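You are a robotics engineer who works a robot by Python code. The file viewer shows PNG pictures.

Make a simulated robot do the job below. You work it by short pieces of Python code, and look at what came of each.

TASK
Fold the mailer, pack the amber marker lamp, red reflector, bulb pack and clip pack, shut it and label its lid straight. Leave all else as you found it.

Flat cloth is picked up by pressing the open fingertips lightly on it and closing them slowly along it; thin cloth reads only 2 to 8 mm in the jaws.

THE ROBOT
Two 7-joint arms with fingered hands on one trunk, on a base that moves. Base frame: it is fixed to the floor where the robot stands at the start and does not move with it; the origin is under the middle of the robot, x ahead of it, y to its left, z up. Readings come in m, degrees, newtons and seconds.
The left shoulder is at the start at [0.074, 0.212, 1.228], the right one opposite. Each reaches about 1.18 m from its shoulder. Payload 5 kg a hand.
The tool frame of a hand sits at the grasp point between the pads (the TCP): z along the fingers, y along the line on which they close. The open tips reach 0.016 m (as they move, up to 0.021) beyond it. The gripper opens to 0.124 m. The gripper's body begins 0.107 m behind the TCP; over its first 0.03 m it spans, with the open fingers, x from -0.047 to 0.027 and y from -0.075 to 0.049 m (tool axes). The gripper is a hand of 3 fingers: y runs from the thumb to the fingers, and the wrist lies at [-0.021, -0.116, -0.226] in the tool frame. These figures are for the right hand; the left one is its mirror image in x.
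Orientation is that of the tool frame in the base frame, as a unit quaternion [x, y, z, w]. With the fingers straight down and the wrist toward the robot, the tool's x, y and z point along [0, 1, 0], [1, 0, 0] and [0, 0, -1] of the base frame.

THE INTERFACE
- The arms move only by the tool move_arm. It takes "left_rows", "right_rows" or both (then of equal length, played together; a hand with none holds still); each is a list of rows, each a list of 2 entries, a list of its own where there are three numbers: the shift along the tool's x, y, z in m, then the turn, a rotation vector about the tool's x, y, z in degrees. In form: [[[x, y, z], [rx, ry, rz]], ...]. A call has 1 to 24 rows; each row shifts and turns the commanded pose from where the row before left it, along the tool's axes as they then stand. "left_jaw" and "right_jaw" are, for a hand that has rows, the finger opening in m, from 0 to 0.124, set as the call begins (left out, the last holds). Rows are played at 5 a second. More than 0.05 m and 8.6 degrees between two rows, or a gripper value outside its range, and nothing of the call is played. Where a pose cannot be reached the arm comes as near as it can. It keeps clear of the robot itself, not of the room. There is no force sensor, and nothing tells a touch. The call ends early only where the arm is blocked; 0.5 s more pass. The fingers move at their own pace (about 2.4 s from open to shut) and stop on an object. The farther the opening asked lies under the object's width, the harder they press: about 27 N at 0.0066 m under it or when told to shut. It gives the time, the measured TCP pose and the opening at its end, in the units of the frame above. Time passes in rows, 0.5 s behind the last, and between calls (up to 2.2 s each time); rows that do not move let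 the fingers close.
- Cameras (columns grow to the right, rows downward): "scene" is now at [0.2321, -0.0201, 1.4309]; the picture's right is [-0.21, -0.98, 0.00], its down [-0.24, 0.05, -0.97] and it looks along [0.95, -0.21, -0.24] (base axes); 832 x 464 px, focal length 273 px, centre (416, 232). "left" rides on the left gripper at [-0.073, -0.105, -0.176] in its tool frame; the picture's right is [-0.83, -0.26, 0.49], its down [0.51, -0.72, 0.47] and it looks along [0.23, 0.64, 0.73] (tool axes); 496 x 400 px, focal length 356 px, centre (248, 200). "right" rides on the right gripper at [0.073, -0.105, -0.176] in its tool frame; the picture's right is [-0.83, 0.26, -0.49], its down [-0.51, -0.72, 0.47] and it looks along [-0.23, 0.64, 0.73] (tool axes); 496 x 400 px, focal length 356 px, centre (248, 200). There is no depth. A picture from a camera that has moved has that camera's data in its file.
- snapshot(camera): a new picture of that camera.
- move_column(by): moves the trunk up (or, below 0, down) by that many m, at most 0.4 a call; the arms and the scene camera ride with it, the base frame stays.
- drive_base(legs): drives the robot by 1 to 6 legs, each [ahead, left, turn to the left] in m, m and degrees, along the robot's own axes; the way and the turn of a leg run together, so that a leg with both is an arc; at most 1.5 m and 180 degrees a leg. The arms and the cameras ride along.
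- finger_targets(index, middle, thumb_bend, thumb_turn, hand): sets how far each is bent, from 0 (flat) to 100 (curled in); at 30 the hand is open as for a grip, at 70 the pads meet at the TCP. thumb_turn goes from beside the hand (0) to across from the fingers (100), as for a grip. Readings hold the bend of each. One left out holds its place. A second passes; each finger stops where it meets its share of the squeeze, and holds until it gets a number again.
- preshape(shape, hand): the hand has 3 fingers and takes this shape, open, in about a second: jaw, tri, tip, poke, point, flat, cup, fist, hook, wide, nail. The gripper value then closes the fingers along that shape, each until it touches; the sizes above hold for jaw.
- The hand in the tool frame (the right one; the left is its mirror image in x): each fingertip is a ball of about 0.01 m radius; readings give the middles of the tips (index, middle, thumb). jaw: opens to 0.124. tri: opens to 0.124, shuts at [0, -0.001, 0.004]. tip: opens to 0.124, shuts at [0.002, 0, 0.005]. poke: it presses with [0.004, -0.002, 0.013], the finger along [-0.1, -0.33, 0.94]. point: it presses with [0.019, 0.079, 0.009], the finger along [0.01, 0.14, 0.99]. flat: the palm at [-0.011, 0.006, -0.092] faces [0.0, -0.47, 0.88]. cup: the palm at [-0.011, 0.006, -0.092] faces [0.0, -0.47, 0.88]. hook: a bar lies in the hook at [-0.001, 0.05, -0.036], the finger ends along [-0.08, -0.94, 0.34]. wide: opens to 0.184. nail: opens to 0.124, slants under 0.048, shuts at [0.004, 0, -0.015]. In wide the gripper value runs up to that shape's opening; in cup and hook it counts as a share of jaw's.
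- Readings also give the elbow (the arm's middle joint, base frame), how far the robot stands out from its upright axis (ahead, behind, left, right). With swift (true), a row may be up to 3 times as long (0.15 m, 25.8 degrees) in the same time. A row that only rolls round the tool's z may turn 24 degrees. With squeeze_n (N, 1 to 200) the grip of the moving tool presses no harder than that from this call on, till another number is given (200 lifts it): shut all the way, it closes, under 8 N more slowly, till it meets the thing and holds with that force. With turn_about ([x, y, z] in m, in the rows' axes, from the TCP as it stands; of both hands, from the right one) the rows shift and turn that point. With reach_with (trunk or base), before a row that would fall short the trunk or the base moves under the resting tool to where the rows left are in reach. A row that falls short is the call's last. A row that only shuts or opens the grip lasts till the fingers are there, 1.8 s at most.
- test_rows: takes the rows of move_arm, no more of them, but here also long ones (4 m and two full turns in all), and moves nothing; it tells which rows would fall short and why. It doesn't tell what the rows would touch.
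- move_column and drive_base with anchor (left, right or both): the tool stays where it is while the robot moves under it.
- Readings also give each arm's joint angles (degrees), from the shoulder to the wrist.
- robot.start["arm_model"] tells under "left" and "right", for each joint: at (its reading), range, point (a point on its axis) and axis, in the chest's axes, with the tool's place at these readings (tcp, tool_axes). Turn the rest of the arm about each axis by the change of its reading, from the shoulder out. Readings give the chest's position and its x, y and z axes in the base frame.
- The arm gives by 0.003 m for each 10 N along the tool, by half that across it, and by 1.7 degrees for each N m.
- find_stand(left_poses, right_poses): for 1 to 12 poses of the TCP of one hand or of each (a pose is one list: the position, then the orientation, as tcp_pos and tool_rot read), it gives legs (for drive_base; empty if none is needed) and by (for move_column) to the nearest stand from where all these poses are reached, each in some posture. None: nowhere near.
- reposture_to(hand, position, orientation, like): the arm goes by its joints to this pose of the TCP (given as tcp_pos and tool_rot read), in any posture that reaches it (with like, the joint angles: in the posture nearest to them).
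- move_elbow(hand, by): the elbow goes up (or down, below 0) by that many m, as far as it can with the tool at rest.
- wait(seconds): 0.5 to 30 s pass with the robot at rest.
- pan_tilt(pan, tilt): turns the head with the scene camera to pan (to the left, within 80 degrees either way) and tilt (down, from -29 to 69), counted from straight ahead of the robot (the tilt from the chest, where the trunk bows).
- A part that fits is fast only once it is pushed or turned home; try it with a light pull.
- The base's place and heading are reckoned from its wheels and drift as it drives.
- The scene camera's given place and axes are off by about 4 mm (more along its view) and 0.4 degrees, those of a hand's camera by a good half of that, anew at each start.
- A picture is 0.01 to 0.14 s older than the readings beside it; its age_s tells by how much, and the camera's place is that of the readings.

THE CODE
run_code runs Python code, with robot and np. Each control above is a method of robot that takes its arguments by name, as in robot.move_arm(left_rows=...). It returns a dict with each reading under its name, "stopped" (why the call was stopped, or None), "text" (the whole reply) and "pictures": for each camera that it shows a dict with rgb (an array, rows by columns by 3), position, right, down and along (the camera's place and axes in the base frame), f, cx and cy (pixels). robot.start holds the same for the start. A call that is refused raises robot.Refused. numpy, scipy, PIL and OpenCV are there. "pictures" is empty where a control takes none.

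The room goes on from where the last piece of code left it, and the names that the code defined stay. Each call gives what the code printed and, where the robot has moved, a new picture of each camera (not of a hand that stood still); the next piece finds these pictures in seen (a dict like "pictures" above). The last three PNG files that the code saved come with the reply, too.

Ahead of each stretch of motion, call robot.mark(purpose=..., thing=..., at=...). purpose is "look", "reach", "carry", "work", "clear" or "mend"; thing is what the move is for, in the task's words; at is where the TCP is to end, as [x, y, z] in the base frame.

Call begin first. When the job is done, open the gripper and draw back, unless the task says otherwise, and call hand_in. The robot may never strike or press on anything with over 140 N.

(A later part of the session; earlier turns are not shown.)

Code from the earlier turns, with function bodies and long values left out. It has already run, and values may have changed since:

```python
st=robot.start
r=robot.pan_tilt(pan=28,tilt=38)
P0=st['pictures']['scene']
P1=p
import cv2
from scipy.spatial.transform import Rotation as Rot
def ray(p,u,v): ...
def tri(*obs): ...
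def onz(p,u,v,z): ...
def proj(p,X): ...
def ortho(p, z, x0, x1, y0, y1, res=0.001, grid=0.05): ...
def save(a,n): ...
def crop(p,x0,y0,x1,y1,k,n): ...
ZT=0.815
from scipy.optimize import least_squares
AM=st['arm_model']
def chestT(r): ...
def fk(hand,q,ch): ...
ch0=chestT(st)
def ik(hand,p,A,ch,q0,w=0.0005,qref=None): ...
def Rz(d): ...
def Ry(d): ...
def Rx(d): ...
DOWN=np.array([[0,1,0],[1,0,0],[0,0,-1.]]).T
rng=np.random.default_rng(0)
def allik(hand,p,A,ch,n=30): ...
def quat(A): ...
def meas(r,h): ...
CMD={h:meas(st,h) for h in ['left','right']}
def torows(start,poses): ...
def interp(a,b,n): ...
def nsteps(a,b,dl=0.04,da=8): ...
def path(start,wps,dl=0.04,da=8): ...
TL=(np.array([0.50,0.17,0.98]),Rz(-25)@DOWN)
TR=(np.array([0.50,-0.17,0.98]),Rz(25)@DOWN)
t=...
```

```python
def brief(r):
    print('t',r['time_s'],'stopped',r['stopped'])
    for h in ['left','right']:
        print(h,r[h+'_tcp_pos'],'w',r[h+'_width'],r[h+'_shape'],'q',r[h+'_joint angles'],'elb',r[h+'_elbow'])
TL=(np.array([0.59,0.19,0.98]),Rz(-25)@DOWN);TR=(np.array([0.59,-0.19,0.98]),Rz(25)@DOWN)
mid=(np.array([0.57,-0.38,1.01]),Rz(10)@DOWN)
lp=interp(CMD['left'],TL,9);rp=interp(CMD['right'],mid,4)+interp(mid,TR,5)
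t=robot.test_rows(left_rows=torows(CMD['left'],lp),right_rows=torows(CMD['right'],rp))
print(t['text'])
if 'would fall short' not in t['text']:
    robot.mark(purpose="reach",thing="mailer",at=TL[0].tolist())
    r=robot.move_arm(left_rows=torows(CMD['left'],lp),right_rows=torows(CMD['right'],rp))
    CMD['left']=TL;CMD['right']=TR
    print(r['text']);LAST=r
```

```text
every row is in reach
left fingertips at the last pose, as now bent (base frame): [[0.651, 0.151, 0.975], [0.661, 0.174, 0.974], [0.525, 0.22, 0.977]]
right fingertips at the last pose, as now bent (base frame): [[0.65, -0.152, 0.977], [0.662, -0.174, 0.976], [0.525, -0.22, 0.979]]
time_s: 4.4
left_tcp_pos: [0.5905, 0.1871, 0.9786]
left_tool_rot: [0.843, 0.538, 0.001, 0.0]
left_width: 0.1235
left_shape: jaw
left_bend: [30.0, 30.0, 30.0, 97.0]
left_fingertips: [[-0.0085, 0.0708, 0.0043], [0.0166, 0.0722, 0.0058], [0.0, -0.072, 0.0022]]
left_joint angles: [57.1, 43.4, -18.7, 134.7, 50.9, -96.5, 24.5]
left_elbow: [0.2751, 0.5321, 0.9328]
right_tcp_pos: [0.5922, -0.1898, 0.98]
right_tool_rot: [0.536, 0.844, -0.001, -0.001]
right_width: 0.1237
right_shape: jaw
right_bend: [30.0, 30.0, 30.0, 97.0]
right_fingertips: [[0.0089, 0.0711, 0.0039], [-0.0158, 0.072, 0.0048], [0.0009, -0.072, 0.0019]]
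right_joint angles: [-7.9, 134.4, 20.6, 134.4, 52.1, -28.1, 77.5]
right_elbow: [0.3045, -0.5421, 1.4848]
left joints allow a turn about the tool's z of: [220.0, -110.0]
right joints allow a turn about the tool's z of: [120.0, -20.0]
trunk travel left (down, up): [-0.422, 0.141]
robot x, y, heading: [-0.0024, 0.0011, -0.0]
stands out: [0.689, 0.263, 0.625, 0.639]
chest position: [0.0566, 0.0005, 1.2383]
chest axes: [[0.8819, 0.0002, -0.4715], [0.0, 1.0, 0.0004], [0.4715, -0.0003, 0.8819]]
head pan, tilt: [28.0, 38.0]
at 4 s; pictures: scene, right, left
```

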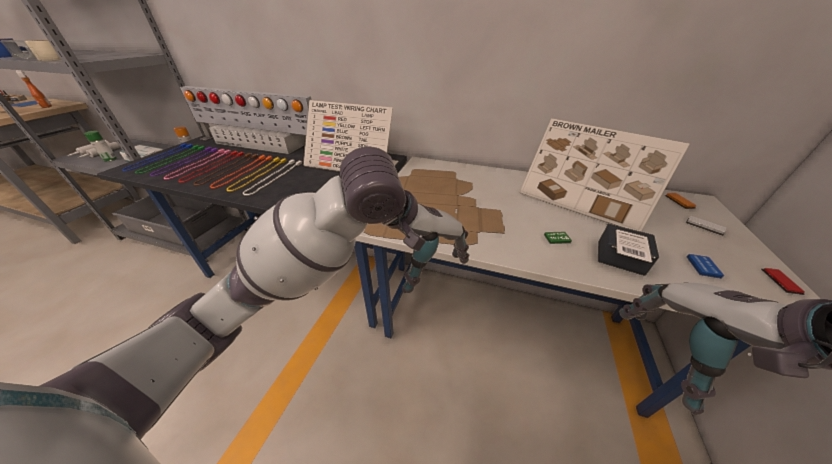

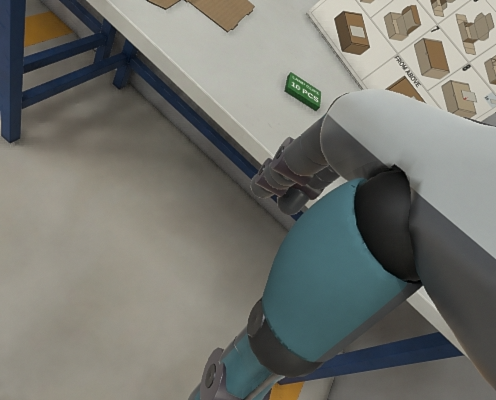

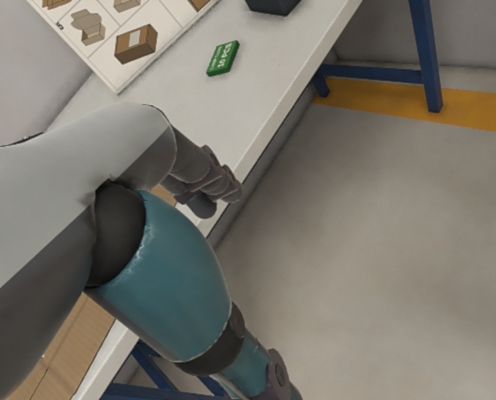

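```python
P2=seen['scene'];PL1=seen['left'];PR1=seen['right']
crop(P2,320,130,500,300,7,'h1.png');crop(P2,590,260,832,430,6,'h2.png')
def resync(r,hands=('left','right')):
    for h in hands: CMD[h]=meas(r,h)
robot.mark(purpose="reach",thing="mailer",at=[0.77,0.54,0.98])
r=robot.drive_base(legs=[[0.305,0.113,19.5]])
print(r['text'])
r=robot.pan_tilt(pan=0,tilt=42)
LAST=r;resync(r);brief(r)
```

```text
time_s: 7.2
left_tcp_pos: [0.7593, 0.5403, 0.9779]
left_tool_rot: [0.736, 0.677, 0.001, 0.001]
left_width: 0.1235
left_shape: jaw
left_bend: [30.0, 30.0, 30.0, 97.0]
left_fingertips: [[-0.0085, 0.0708, 0.0043], [0.0166, 0.0722, 0.0058], [0.0, -0.072, 0.0022]]
left_joint angles: [57.0, 43.4, -18.7, 134.7, 50.9, -96.5, 24.4]
left_elbow: [0.3479, 0.7575, 0.9318]
right_tcp_pos: [0.8924, 0.184, 0.9806]
right_tool_rot: [0.382, 0.924, 0.001, 0.0]
right_width: 0.1237
right_shape: jaw
right_bend: [30.0, 30.0, 30.0, 97.0]
right_fingertips: [[0.0089, 0.0711, 0.0039], [-0.0158, 0.072, 0.0048], [0.0009, -0.072, 0.0019]]
right_joint angles: [-8.1, 134.1, 20.8, 134.4, 51.6, -28.3, 77.7]
right_elbow: [0.7441, -0.2491, 1.4853]
trunk travel left (down, up): [-0.422, 0.142]
robot x, y, heading: [0.2677, 0.1603, 20.0]
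stands out: [0.689, 0.263, 0.625, 0.64]
chest position: [0.3233, 0.1794, 1.236]
chest axes: [[0.8286, 0.3029, -0.4709], [-0.3433, 0.9392, 0.0002], [0.4423, 0.1615, 0.8822]]
head pan, tilt: [28.0, 38.0]
t 8.5 stopped None
left [0.7598, 0.5407, 0.9775] w 0.1235 jaw q [57.0, 43.4, -18.7, 134.7, 50.9, -96.5, 24.4] elb [0.3479, 0.7575, 0.9318]
right [0.8929, 0.1844, 0.9802] w 0.1237 jaw q [-8.1, 134.1, 20.8, 134.4, 51.6, -28.3, 77.7] elb [0.7441, -0.2491, 1.4853]
at 9 s; pictures: scene, right, left, h1.png, h2.png
```

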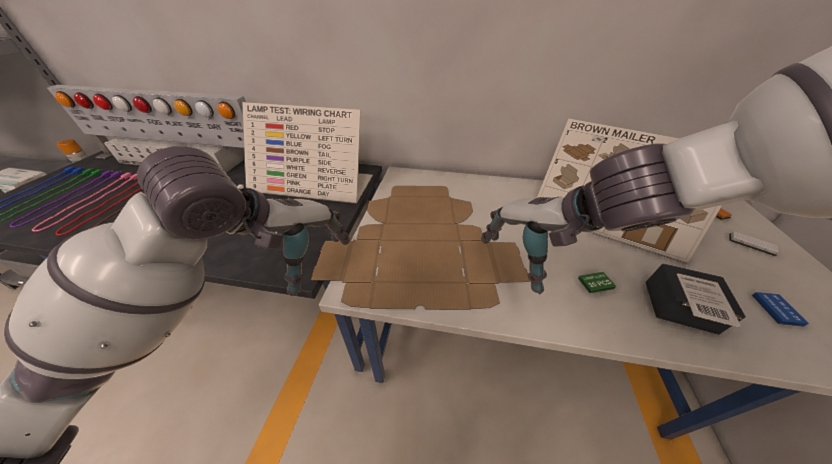

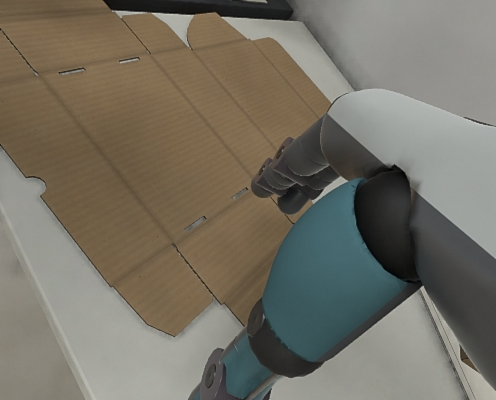

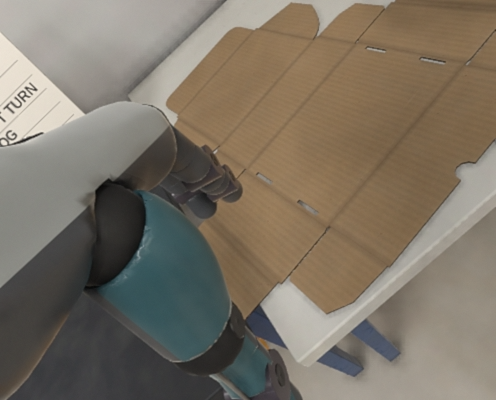

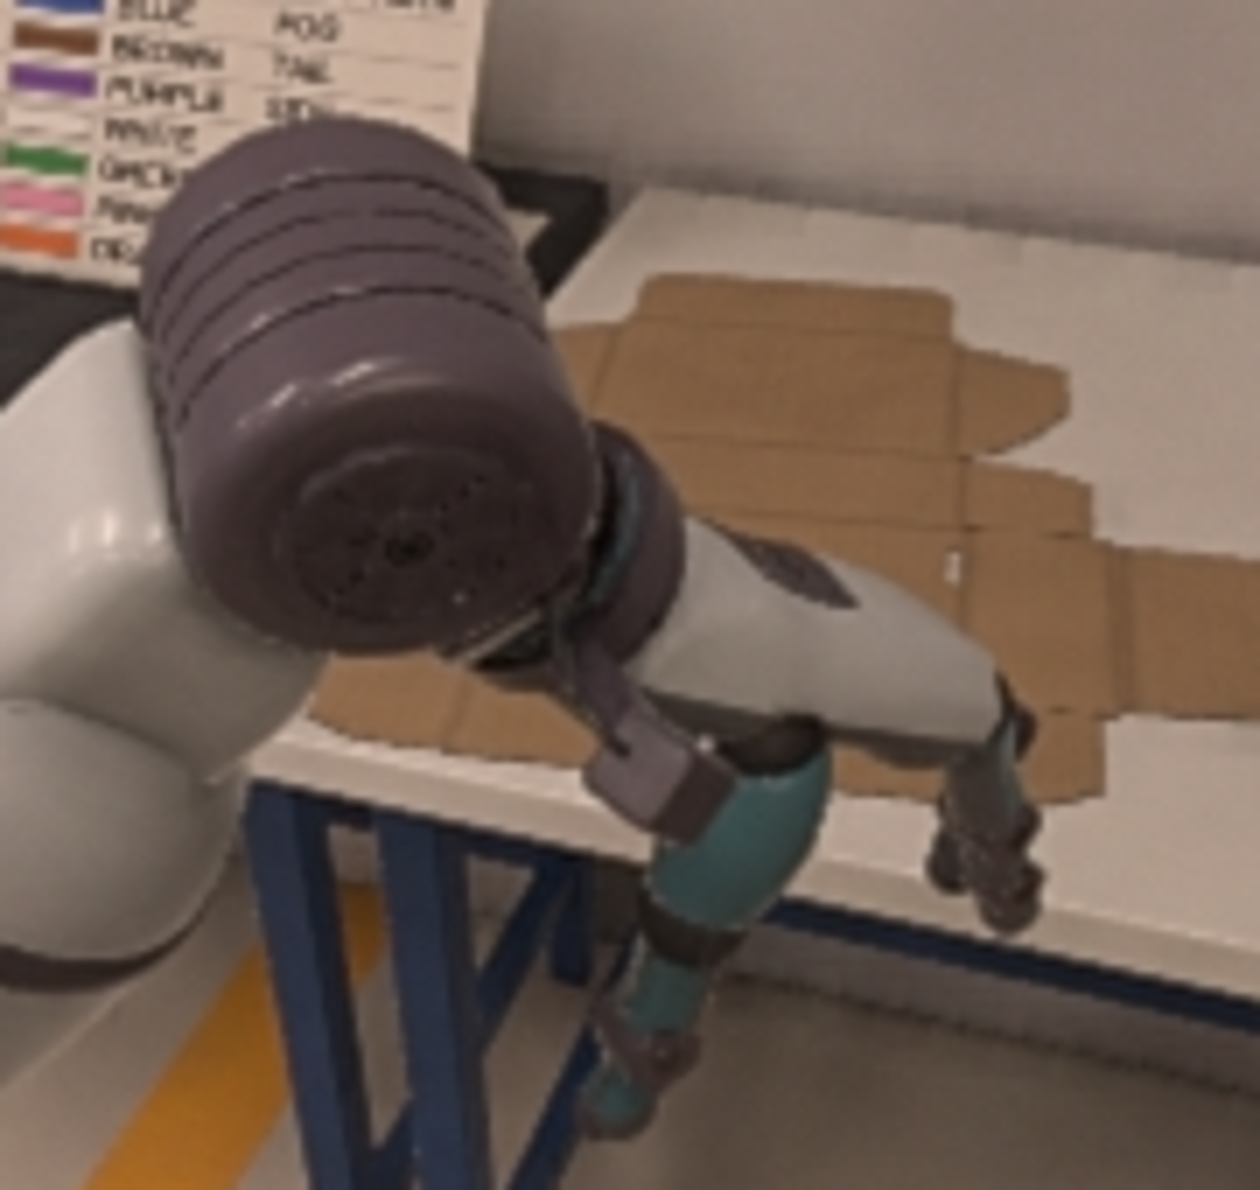

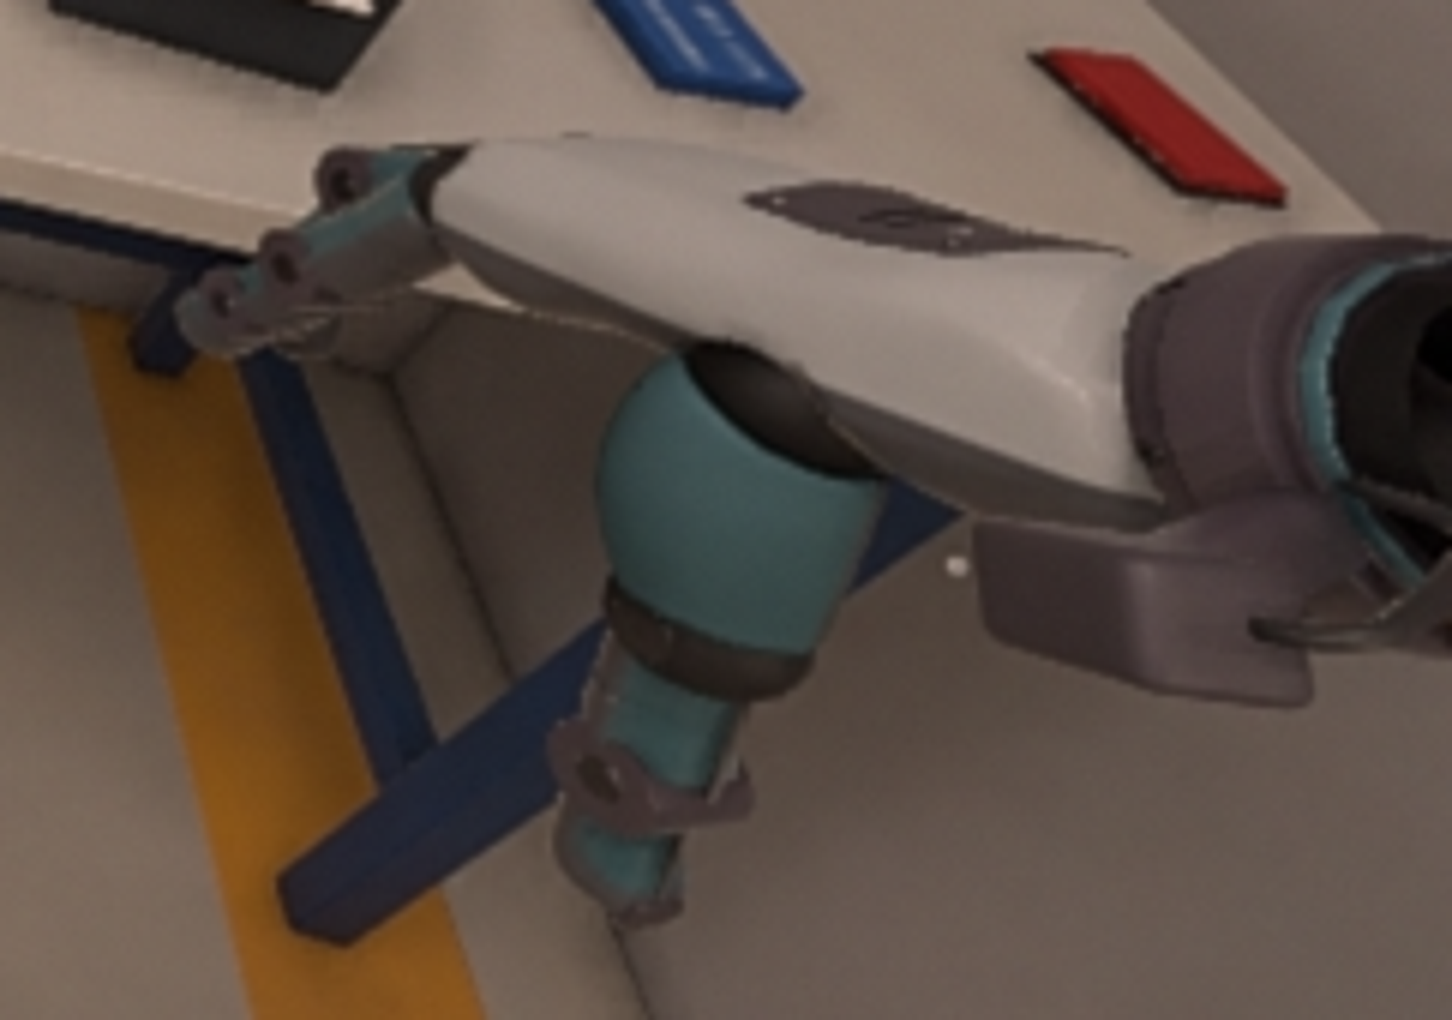

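```python
S3=seen['scene'];L3=seen['left'];R3=seen['right']
crop(R3,0,0,350,350,4,'a.png');crop(L3,146,0,496,350,4,'b.png');crop(S3,300,170,550,320,6,'c.png')
```

```text
at 9 s; pictures: a.png, b.png, c.png
```

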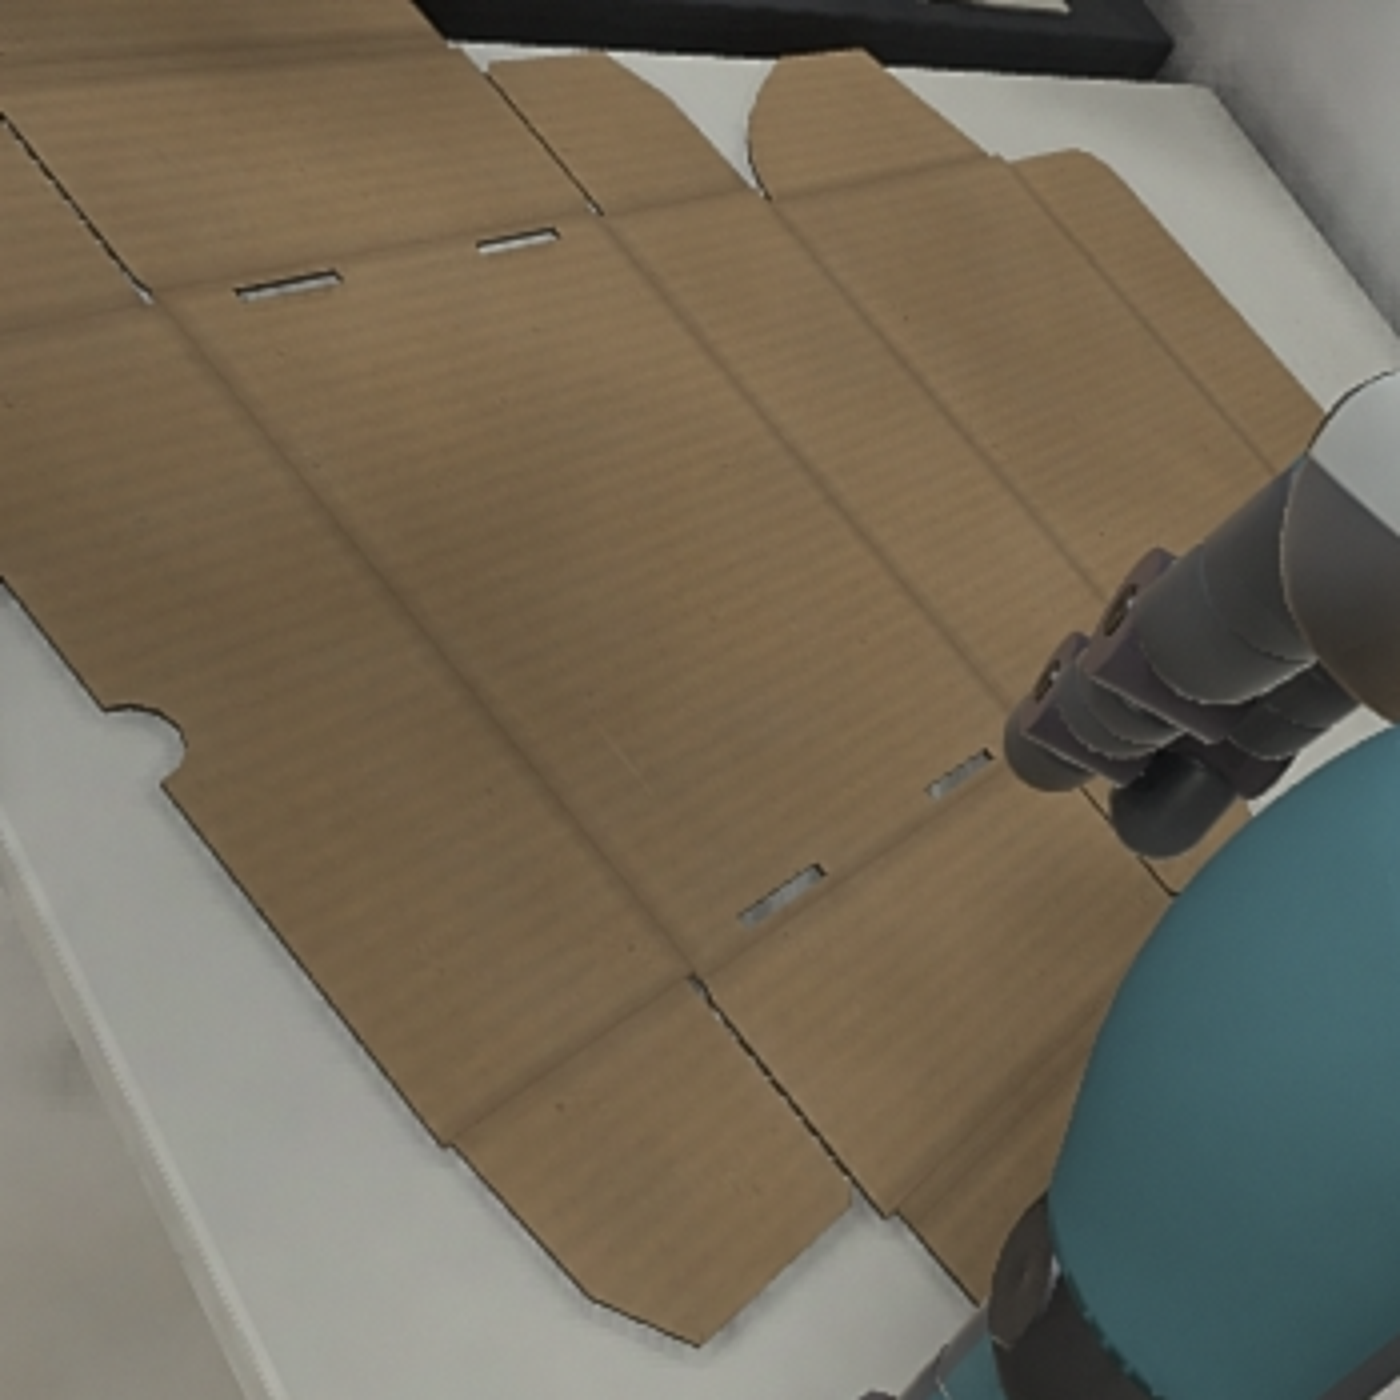

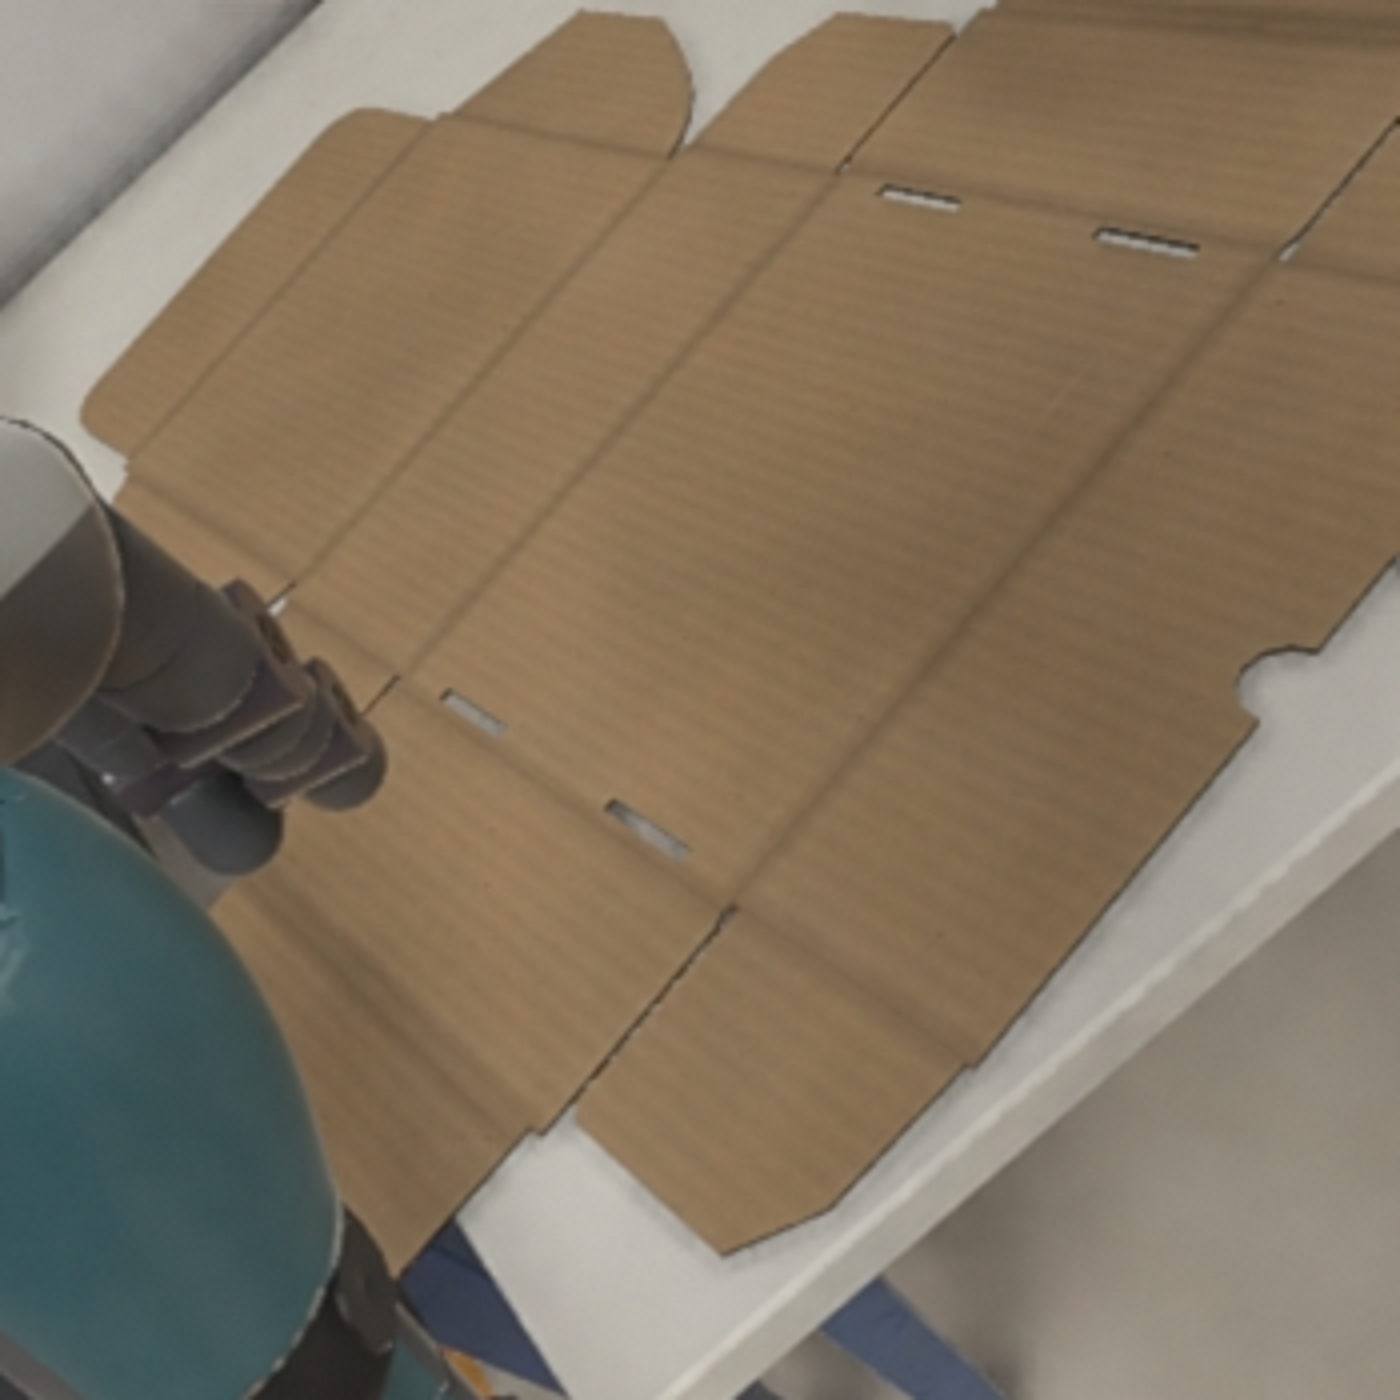

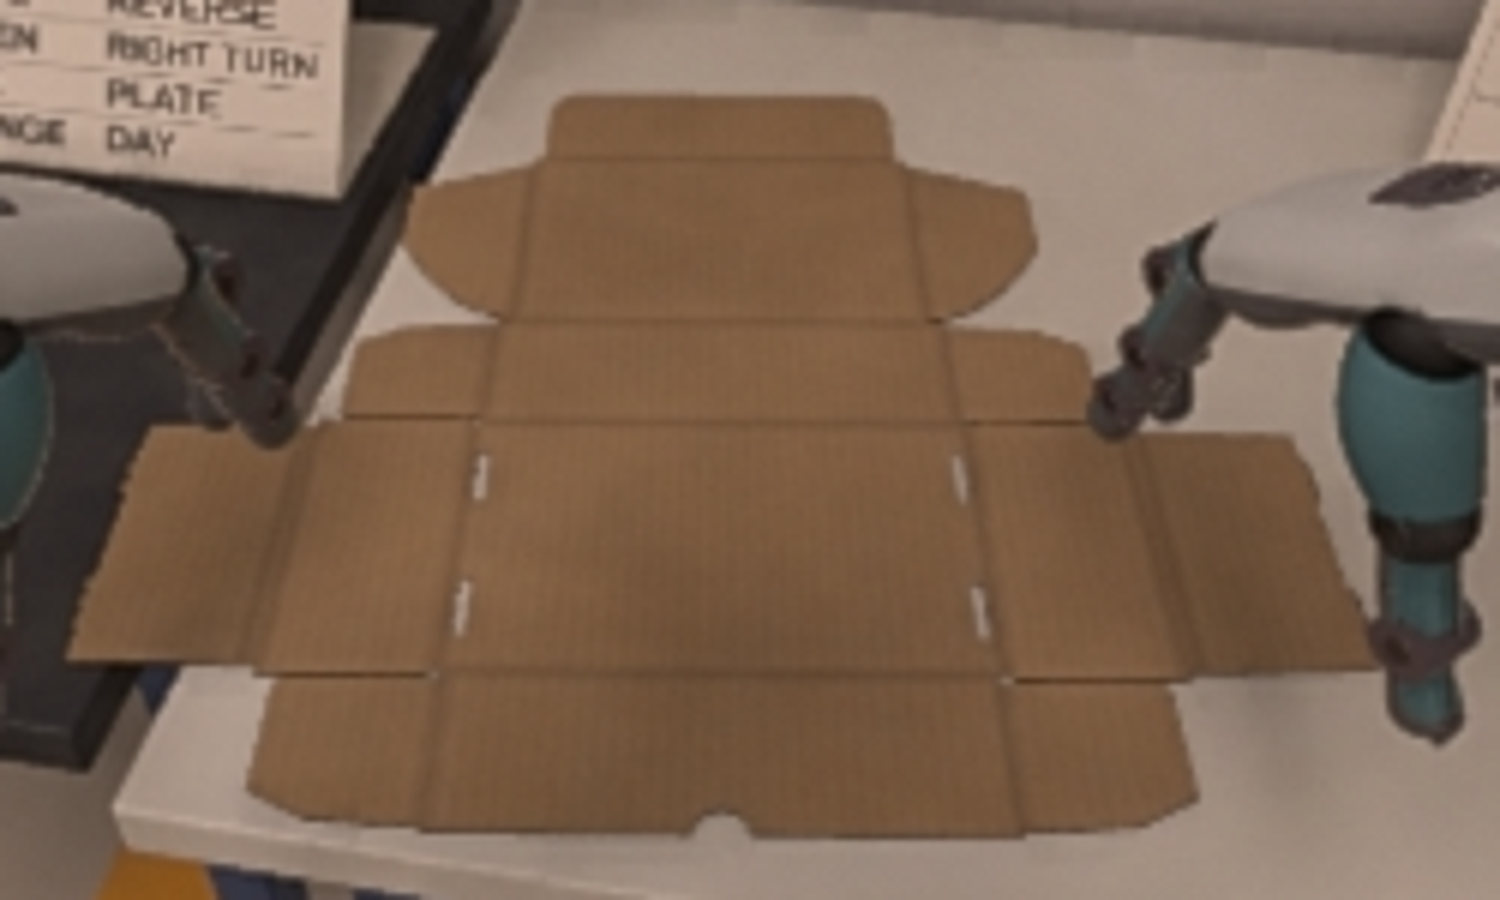

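```python
def Rc(x,y): return (R3,x/4,y/4)
def Lc(x,y): return (L3,146+x/4,y/4)
def Sc(x,y): return (S3,300+x/6,170+y/6)
F={'notchL':[Rc(105,708),Lc(1258,718),Sc(693,834)],'notchR':[Rc(162,785),Lc(1320,650),Sc(752,835)],
'jFL':[Rc(150,300),Lc(735,905),Sc(437,674)],'jFR':[Rc(692,975),Lc(1282,260),Sc(1003,681)],'jBL':[Rc(600,213),Lc(397,678),Sc(478,417)],
'sLF':[Rc(289,285),Lc(648,829),Sc(462,608)],'sLB':[Rc(517,240),Lc(474,713),Sc(481,477)],'sRF':[Rc(783,893),Lc(1147,242),Sc(981,613)],'sRB':[Rc(959,773),Lc(920,197),Sc(960,479)],
'fwR':[Rc(445,1146),Sc(1026,836)],'fwL':[Lc(975,1066),Sc(420,830)],'earR':[Rc(700,1345),Sc(1198,798)],'earL':[Lc(723,1255),Sc(247,786)],
'dustL':[Rc(862,50),Sc(413,187)],'dustR':[Lc(582,10),Sc(1026,190)],'lidL':[Rc(1000,155),Lc(127,462),Sc(545,160)],
'sideRF':[Rc(888,1218),Sc(1193,681)],'sideLF':[Lc(542,1135),Sc(253,674)],
'tabcorner':[Lc(4*(304-146),4*364),Sc(115,805)]}
X={}
for k,o in F.items():
    x,e=tri(*o);X[k]=x
    s=''
    if len(o)==3: s=tri(*o[:2])[0].round(4)
    print(k,x.round(4),np.round(e,4),s)
```

```text
notchL [0.8169 0.3627 0.8173] [0.0008 0.0009 0.0012] [0.8168 0.3634 0.8175]
notchR [0.8245 0.3411 0.8161] [0.0008 0.0009 0.0015] [0.8241 0.3419 0.8159]
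jFL [0.8507 0.4897 0.8204] [0.0004 0.0006 0.0009] [0.8508 0.4891 0.8206]
jFR [0.9343 0.2643 0.8133] [0.0012 0.0016 0.0017] [0.9337 0.2651 0.8131]
jBL [1.0001 0.5427 0.8198] [0.0009 0.0016 0.001 ] [0.9999 0.5421 0.8197]
sLF [0.8878 0.4976 0.82  ] [0.0012 0.0004 0.0009] [0.888  0.4979 0.8204]
sLB [0.9645 0.5248 0.8198] [0.0014 0.0005 0.0009] [0.9648 0.5249 0.8202]
sRF [0.9681 0.281  0.8148] [0.0016 0.0013 0.0009] [0.9678 0.2816 0.8151]
sRB [1.0452 0.3084 0.8156] [0.0015 0.0017 0.0004] [1.0451 0.3086 0.8156]
fwR [0.8593 0.2382 0.8202] [0.0001 0.0001] 
fwL [0.7821 0.4638 0.8162] [0.0001 0.0001] 
earR [0.9014 0.1764 0.818 ] [0.0005 0.0005] 
earL [0.7732 0.5363 0.8213] [0.0002 0.0002] 
dustL [1.17   0.6683 0.8168] [0.001 0.001] 
dustR [1.2901 0.3258 0.8143] [0.0025 0.0025] 
lidL [1.2143 0.6041 0.8218] [0.0019 0.0018 0.0015] [1.2146 0.6052 0.8216]
sideRF [0.9601 0.1866 0.8178] [0.0001 0.0001] 
sideLF [0.8235 0.5638 0.8212] [0.0007 0.0007] 
tabcorner [0.7409 0.5724 0.8353] [0.0002 0.0002]
at 9 s; pictures: none, as the robot has not moved
```

```python
CAL={'scene':np.zeros(6),'left':np.zeros(6),'right':np.zeros(6)}
def corr(p,c):
    B=np.stack([p['right'],p['down'],p['along']],1)
    B2=B@Rot.from_rotvec(c[3:]).as_matrix()
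    q=dict(p);q['position']=np.array(p['position'])+B@c[:3];q['right'],q['down'],q['along']=B2.T
    return q
names=[k for k in F if k!='tabcorner'];flat=['jFL','jFR','jBL','sLF','sLB','sRF','sRB']
cams={id(S3):0,id(L3):1,id(R3):2}
def res(v):
    c=v[:18].reshape(3,6);z0=v[18];P=v[19:].reshape(-1,3);out=[]
    cc=[corr(S3,c[0]),corr(L3,c[1]),corr(R3,c[2])]
    for k,x in zip(names,P):
        for p,u,w in F[k]: out+=list((proj(cc[cams[id(p)]],x)-[u,w])/0.5)
        out.append((x[2]-z0)/(0.0002 if k in flat else 0.004))
    out+=list(c[0,:3]/0.004)+list(c[0,3:]/np.radians(0.4))
    for i in (1,2): out+=list(c[i,:3]/0.0023)+list(c[i,3:]/np.radians(0.25))
    return np.array(out)
s=least_squares(res,np.r_[np.zeros(18),0.817,np.array([X[k] for k in names]).ravel()],x_scale='jac')
c=s.x[:18].reshape(3,6);print((c*[1000,1000,1000,57.3,57.3,57.3]).round(2),s.x[18],s.cost)
cov=np.linalg.inv(s.jac.T@s.jac);print('z sd',np.sqrt(cov[18,18]))
XB=dict(zip(names,s.x[19:].reshape(-1,3)))
for k in names: print(k,XB[k].round(4))
CAL['scene'],CAL['left'],CAL['right']=c
ctr=np.mean([XB[k] for k in ['sLF','sLB','sRF','sRB']],0)
dy=(XB['sLF']+XB['sLB']-XB['sRF']-XB['sRB']);ang=np.degrees(np.arctan2(dy[1],dy[0]))-90
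print(ctr,ang)
BOX=[ctr.copy(),ang]
def W(p): return BOX[0]+Rz(BOX[1])@np.asarray(p,float)
def Bx(p): return Rz(-BOX[1])@(np.asarray(p,float)-BOX[0])
def borth(p,z,x0,x1,y0,y1,res=0.0005,grid=0.02):
    xs=np.arange(x1,x0,-res);ys=np.arange(y1,y0,-res)
    Xg,Yg=np.meshgrid(xs,ys,indexing='ij')
    Pw=np.stack([Xg,Yg,np.full_like(Xg,z)],-1)@Rz(BOX[1]).T+BOX[0]
    uv=proj(p,Pw).astype(np.float32)
    im=cv2.remap(np.ascontiguousarray(p['rgb']),uv[...,0]-0.5,uv[...,1]-0.5,cv2.INTER_CUBIC)
    for x in np.arange(np.ceil(x0/grid)*grid,x1,grid):
        r_=int(round((x1-x)/res));cv2.putText(im,'%.0f'%(x*1000),(2,r_+4),0,0.4,(255,255,0),1)
        for y in np.arange(np.ceil(y0/grid)*grid,y1,grid):
            cv2.circle(im,(int(round((y1-y)/res)),r_),1,(0,255,255),-1)
    for y in np.arange(np.ceil(y0/grid)*grid,y1,grid):
        cv2.putText(im,'%.0f'%(y*1000),(int(round((y1-y)/res))-12,12),0,0.35,(255,255,0),1)
    return im
def C(n,d=None): return corr((d or seen)[n],CAL[n])
save(borth(corr(S3,c[0]),0,-0.24,0.42,-0.34,0.36),'a.png')
save(borth(corr(L3,c[1]),0,-0.24,0.42,-0.34,0.36),'b.png')
save(borth(corr(R3,c[2]),0,-0.24,0.42,-0.34,0.36),'c.png')
for k in names: print(k,(Bx(XB[k])*1000).round(1))
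```

```text
[[ 0.48  0.68  1.6   0.06  0.1   0.04]
 [-1.24 -0.63 -3.63  0.15  0.16 -0.29]
 [-0.53  1.2   3.03 -0.07  0.09  0.06]] 0.8184770812200268 13.145977925960787
z sd 0.003924821796955515
notchL [0.8178 0.3605 0.8186]
notchR [0.8249 0.3388 0.8177]
jFL [0.8529 0.4878 0.8185]
jFR [0.9321 0.2628 0.8184]
jBL [1.0023 0.5409 0.8185]
sLF [0.8901 0.4963 0.8185]
sLB [0.9671 0.5236 0.8185]
sRF [0.9669 0.279  0.8185]
sRB [1.044  0.3061 0.8185]
fwR [0.8604 0.2374 0.8195]
fwL [0.7819 0.4618 0.8182]
earR [0.9012 0.1754 0.8188]
earL [0.7738 0.5353 0.8199]
dustL [1.1717 0.6657 0.8156]
dustR [1.2866 0.3239 0.8186]
lidL [1.2182 0.6043 0.82  ]
sideRF [0.9593 0.1858 0.8191]
sideLF [0.8259 0.5633 0.8189]
[0.96702875 0.40124554 0.81848828] 19.459936666376223
notchL [-154.3   11.3    0.1]
notchR [-154.8  -11.5   -0.8]
jFL [-78.8 119.6   0. ]
jFR [ -79.  -118.9   -0.1]
jBL [ 79.8 120.   -0. ]
sLF [-40.8 115.2   0. ]
sLB [ 40.8 115.3  -0. ]
sRF [ -40.9 -115.2    0. ]
sRB [  40.9 -115.3   -0. ]
fwR [-155.2 -119.     1. ]
fwL [-154.4  118.7   -0.3]
earR [-137.3 -191.     0.3]
earL [-137.5  190.7    1.5]
dustL [281.1 181.2  -2.9]
dustR [ 275.5 -179.4    0.1]
lidL [304.4 107.8   1.5]
sideRF [ -79.1 -200.6    0.6]
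sideLF [-79.1 199.8   0.4]
at 9 s; pictures: a.png, b.png, c.png
```

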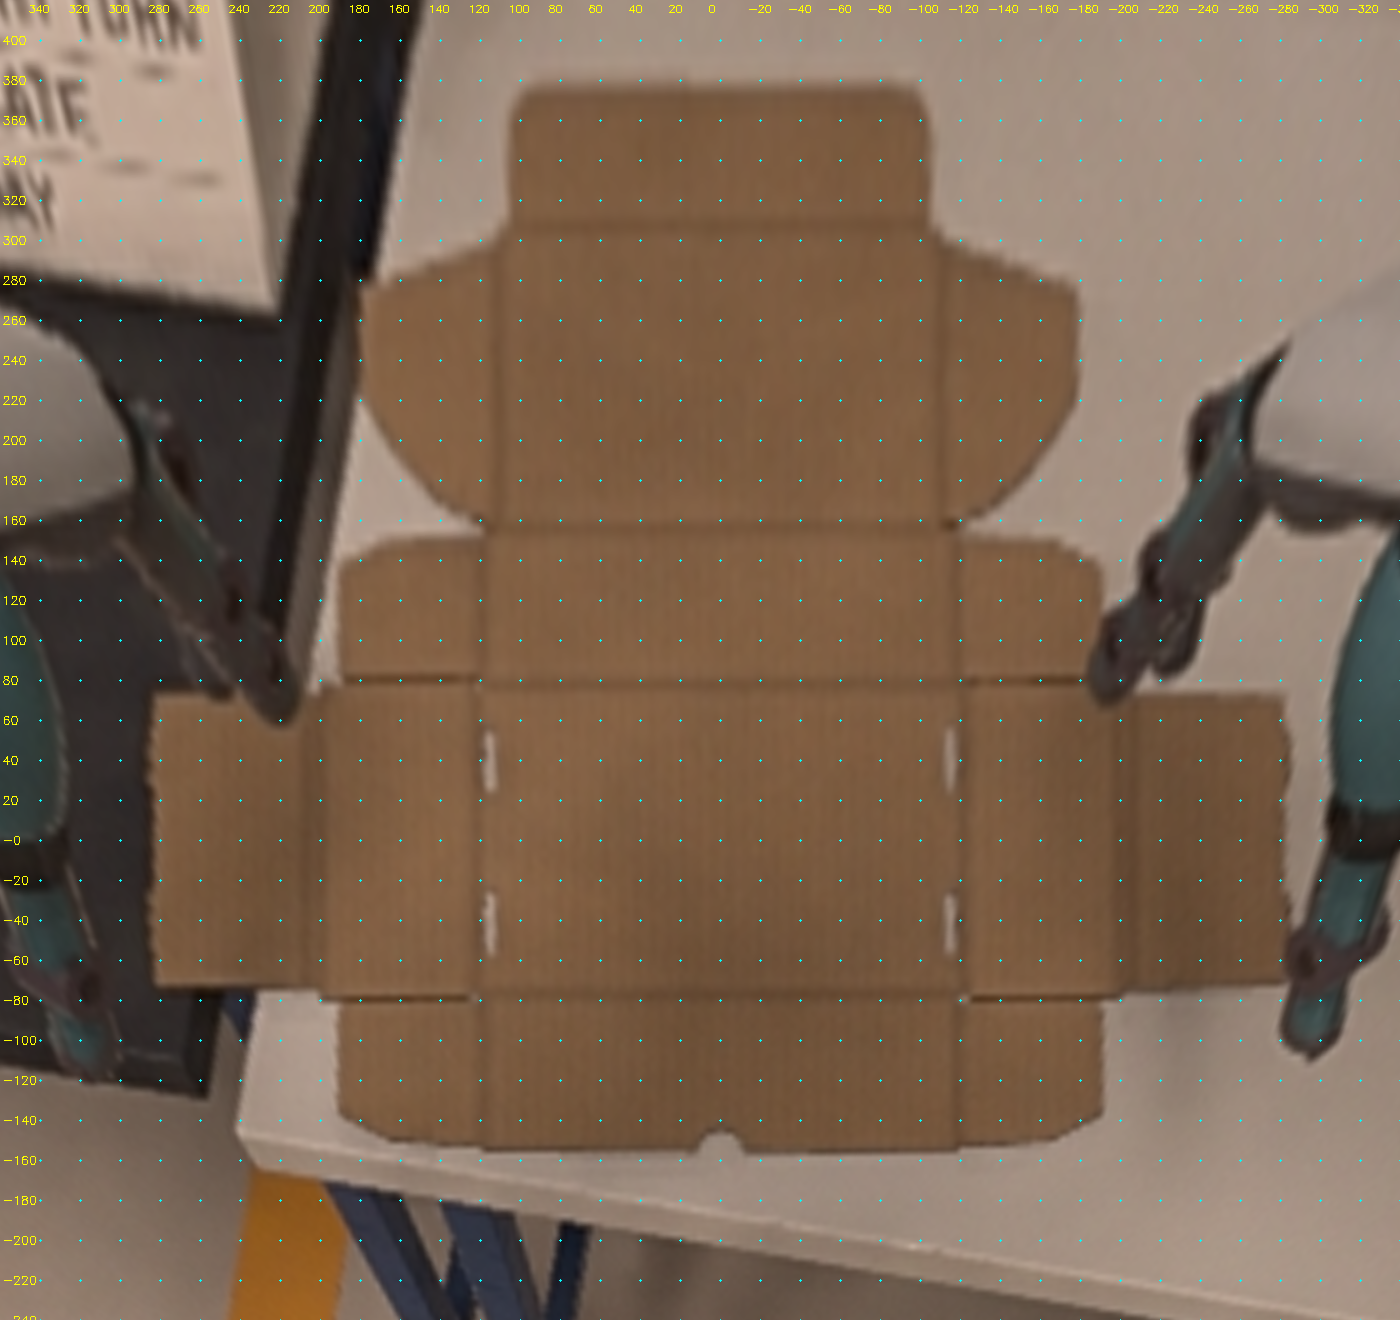

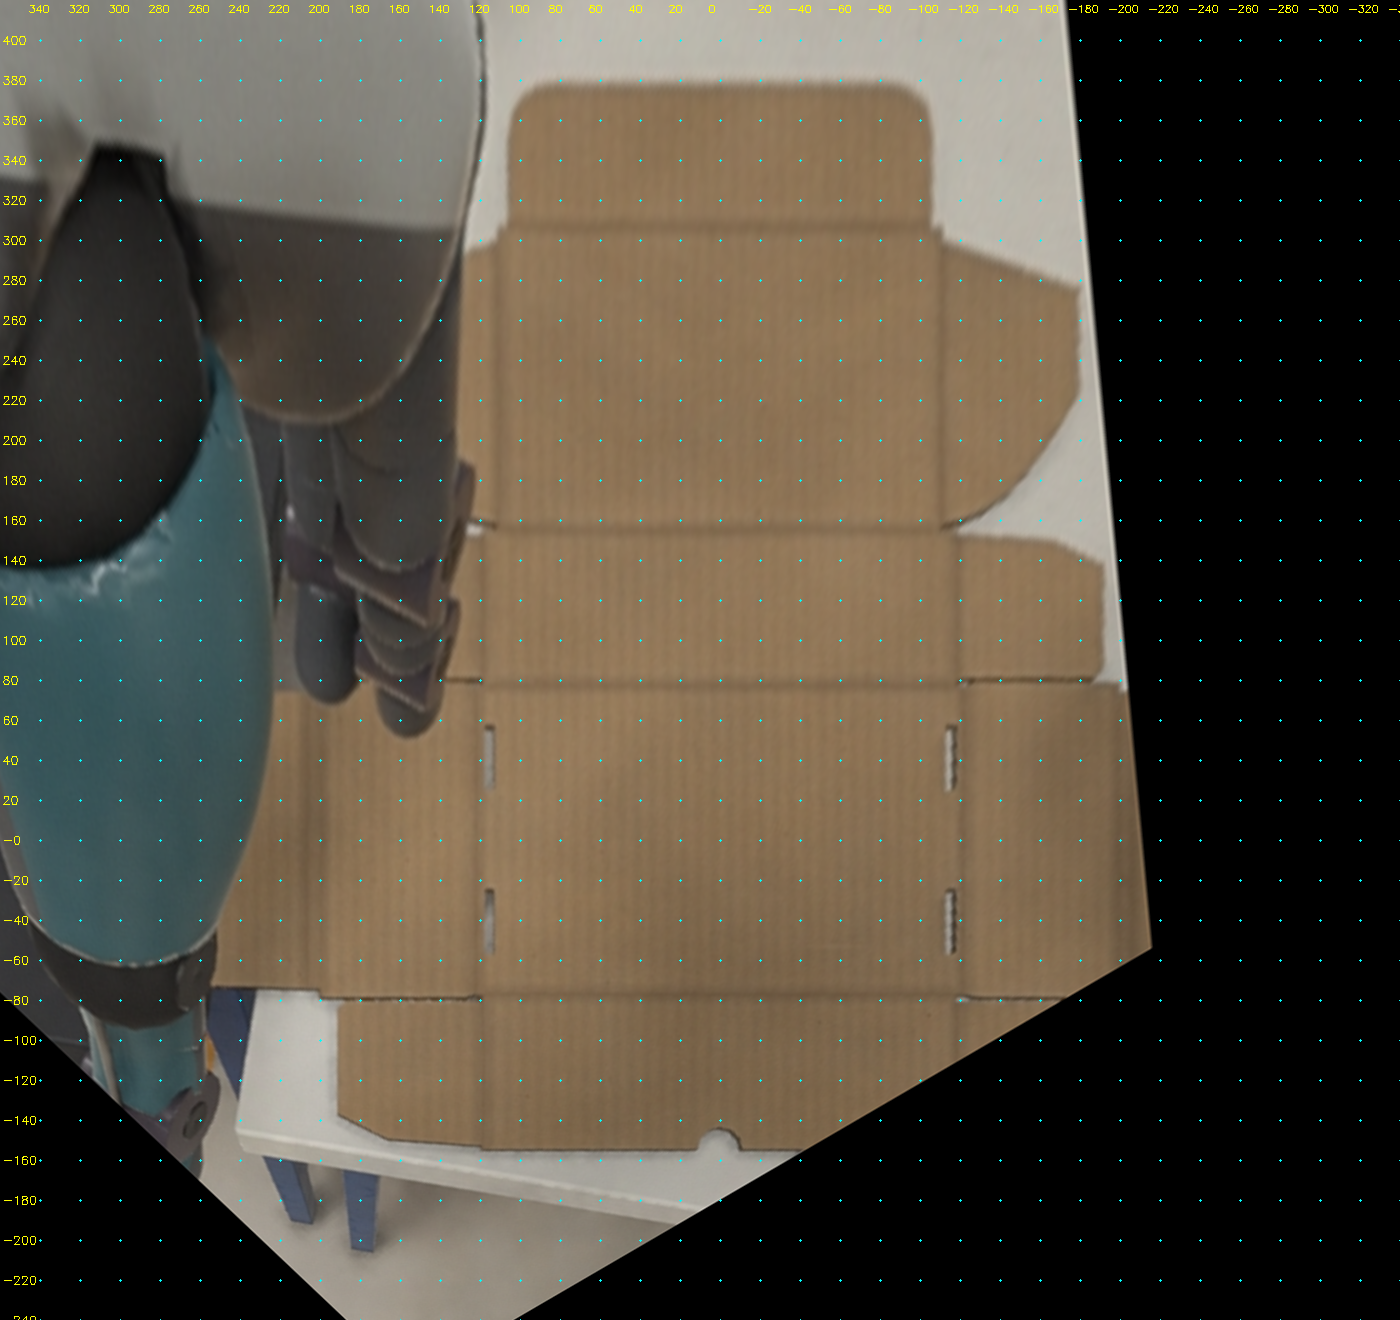

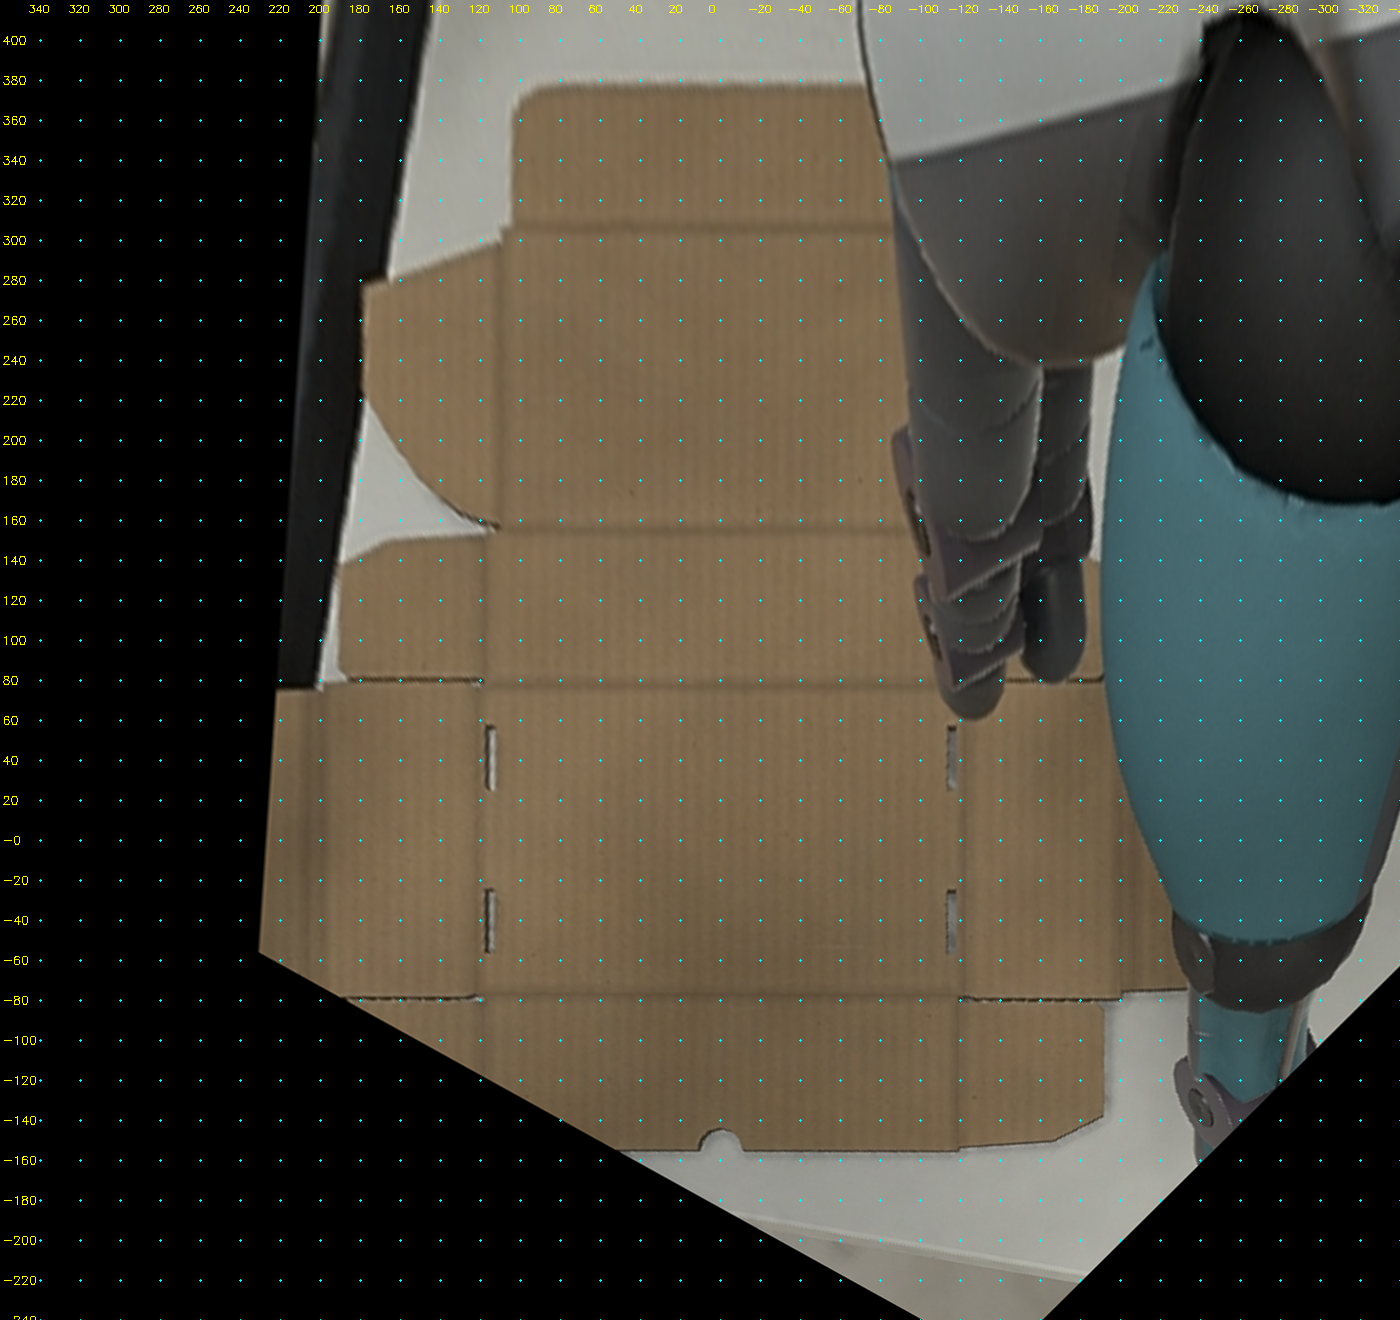

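```python
crop(S3,200,90,420,340,6,'a.png');crop(R3,80,0,380,100,5,'b.png');crop(L3,0,200,400,400,4,'c.png')
```

```text
at 9 s; pictures: a.png, b.png, c.png
```

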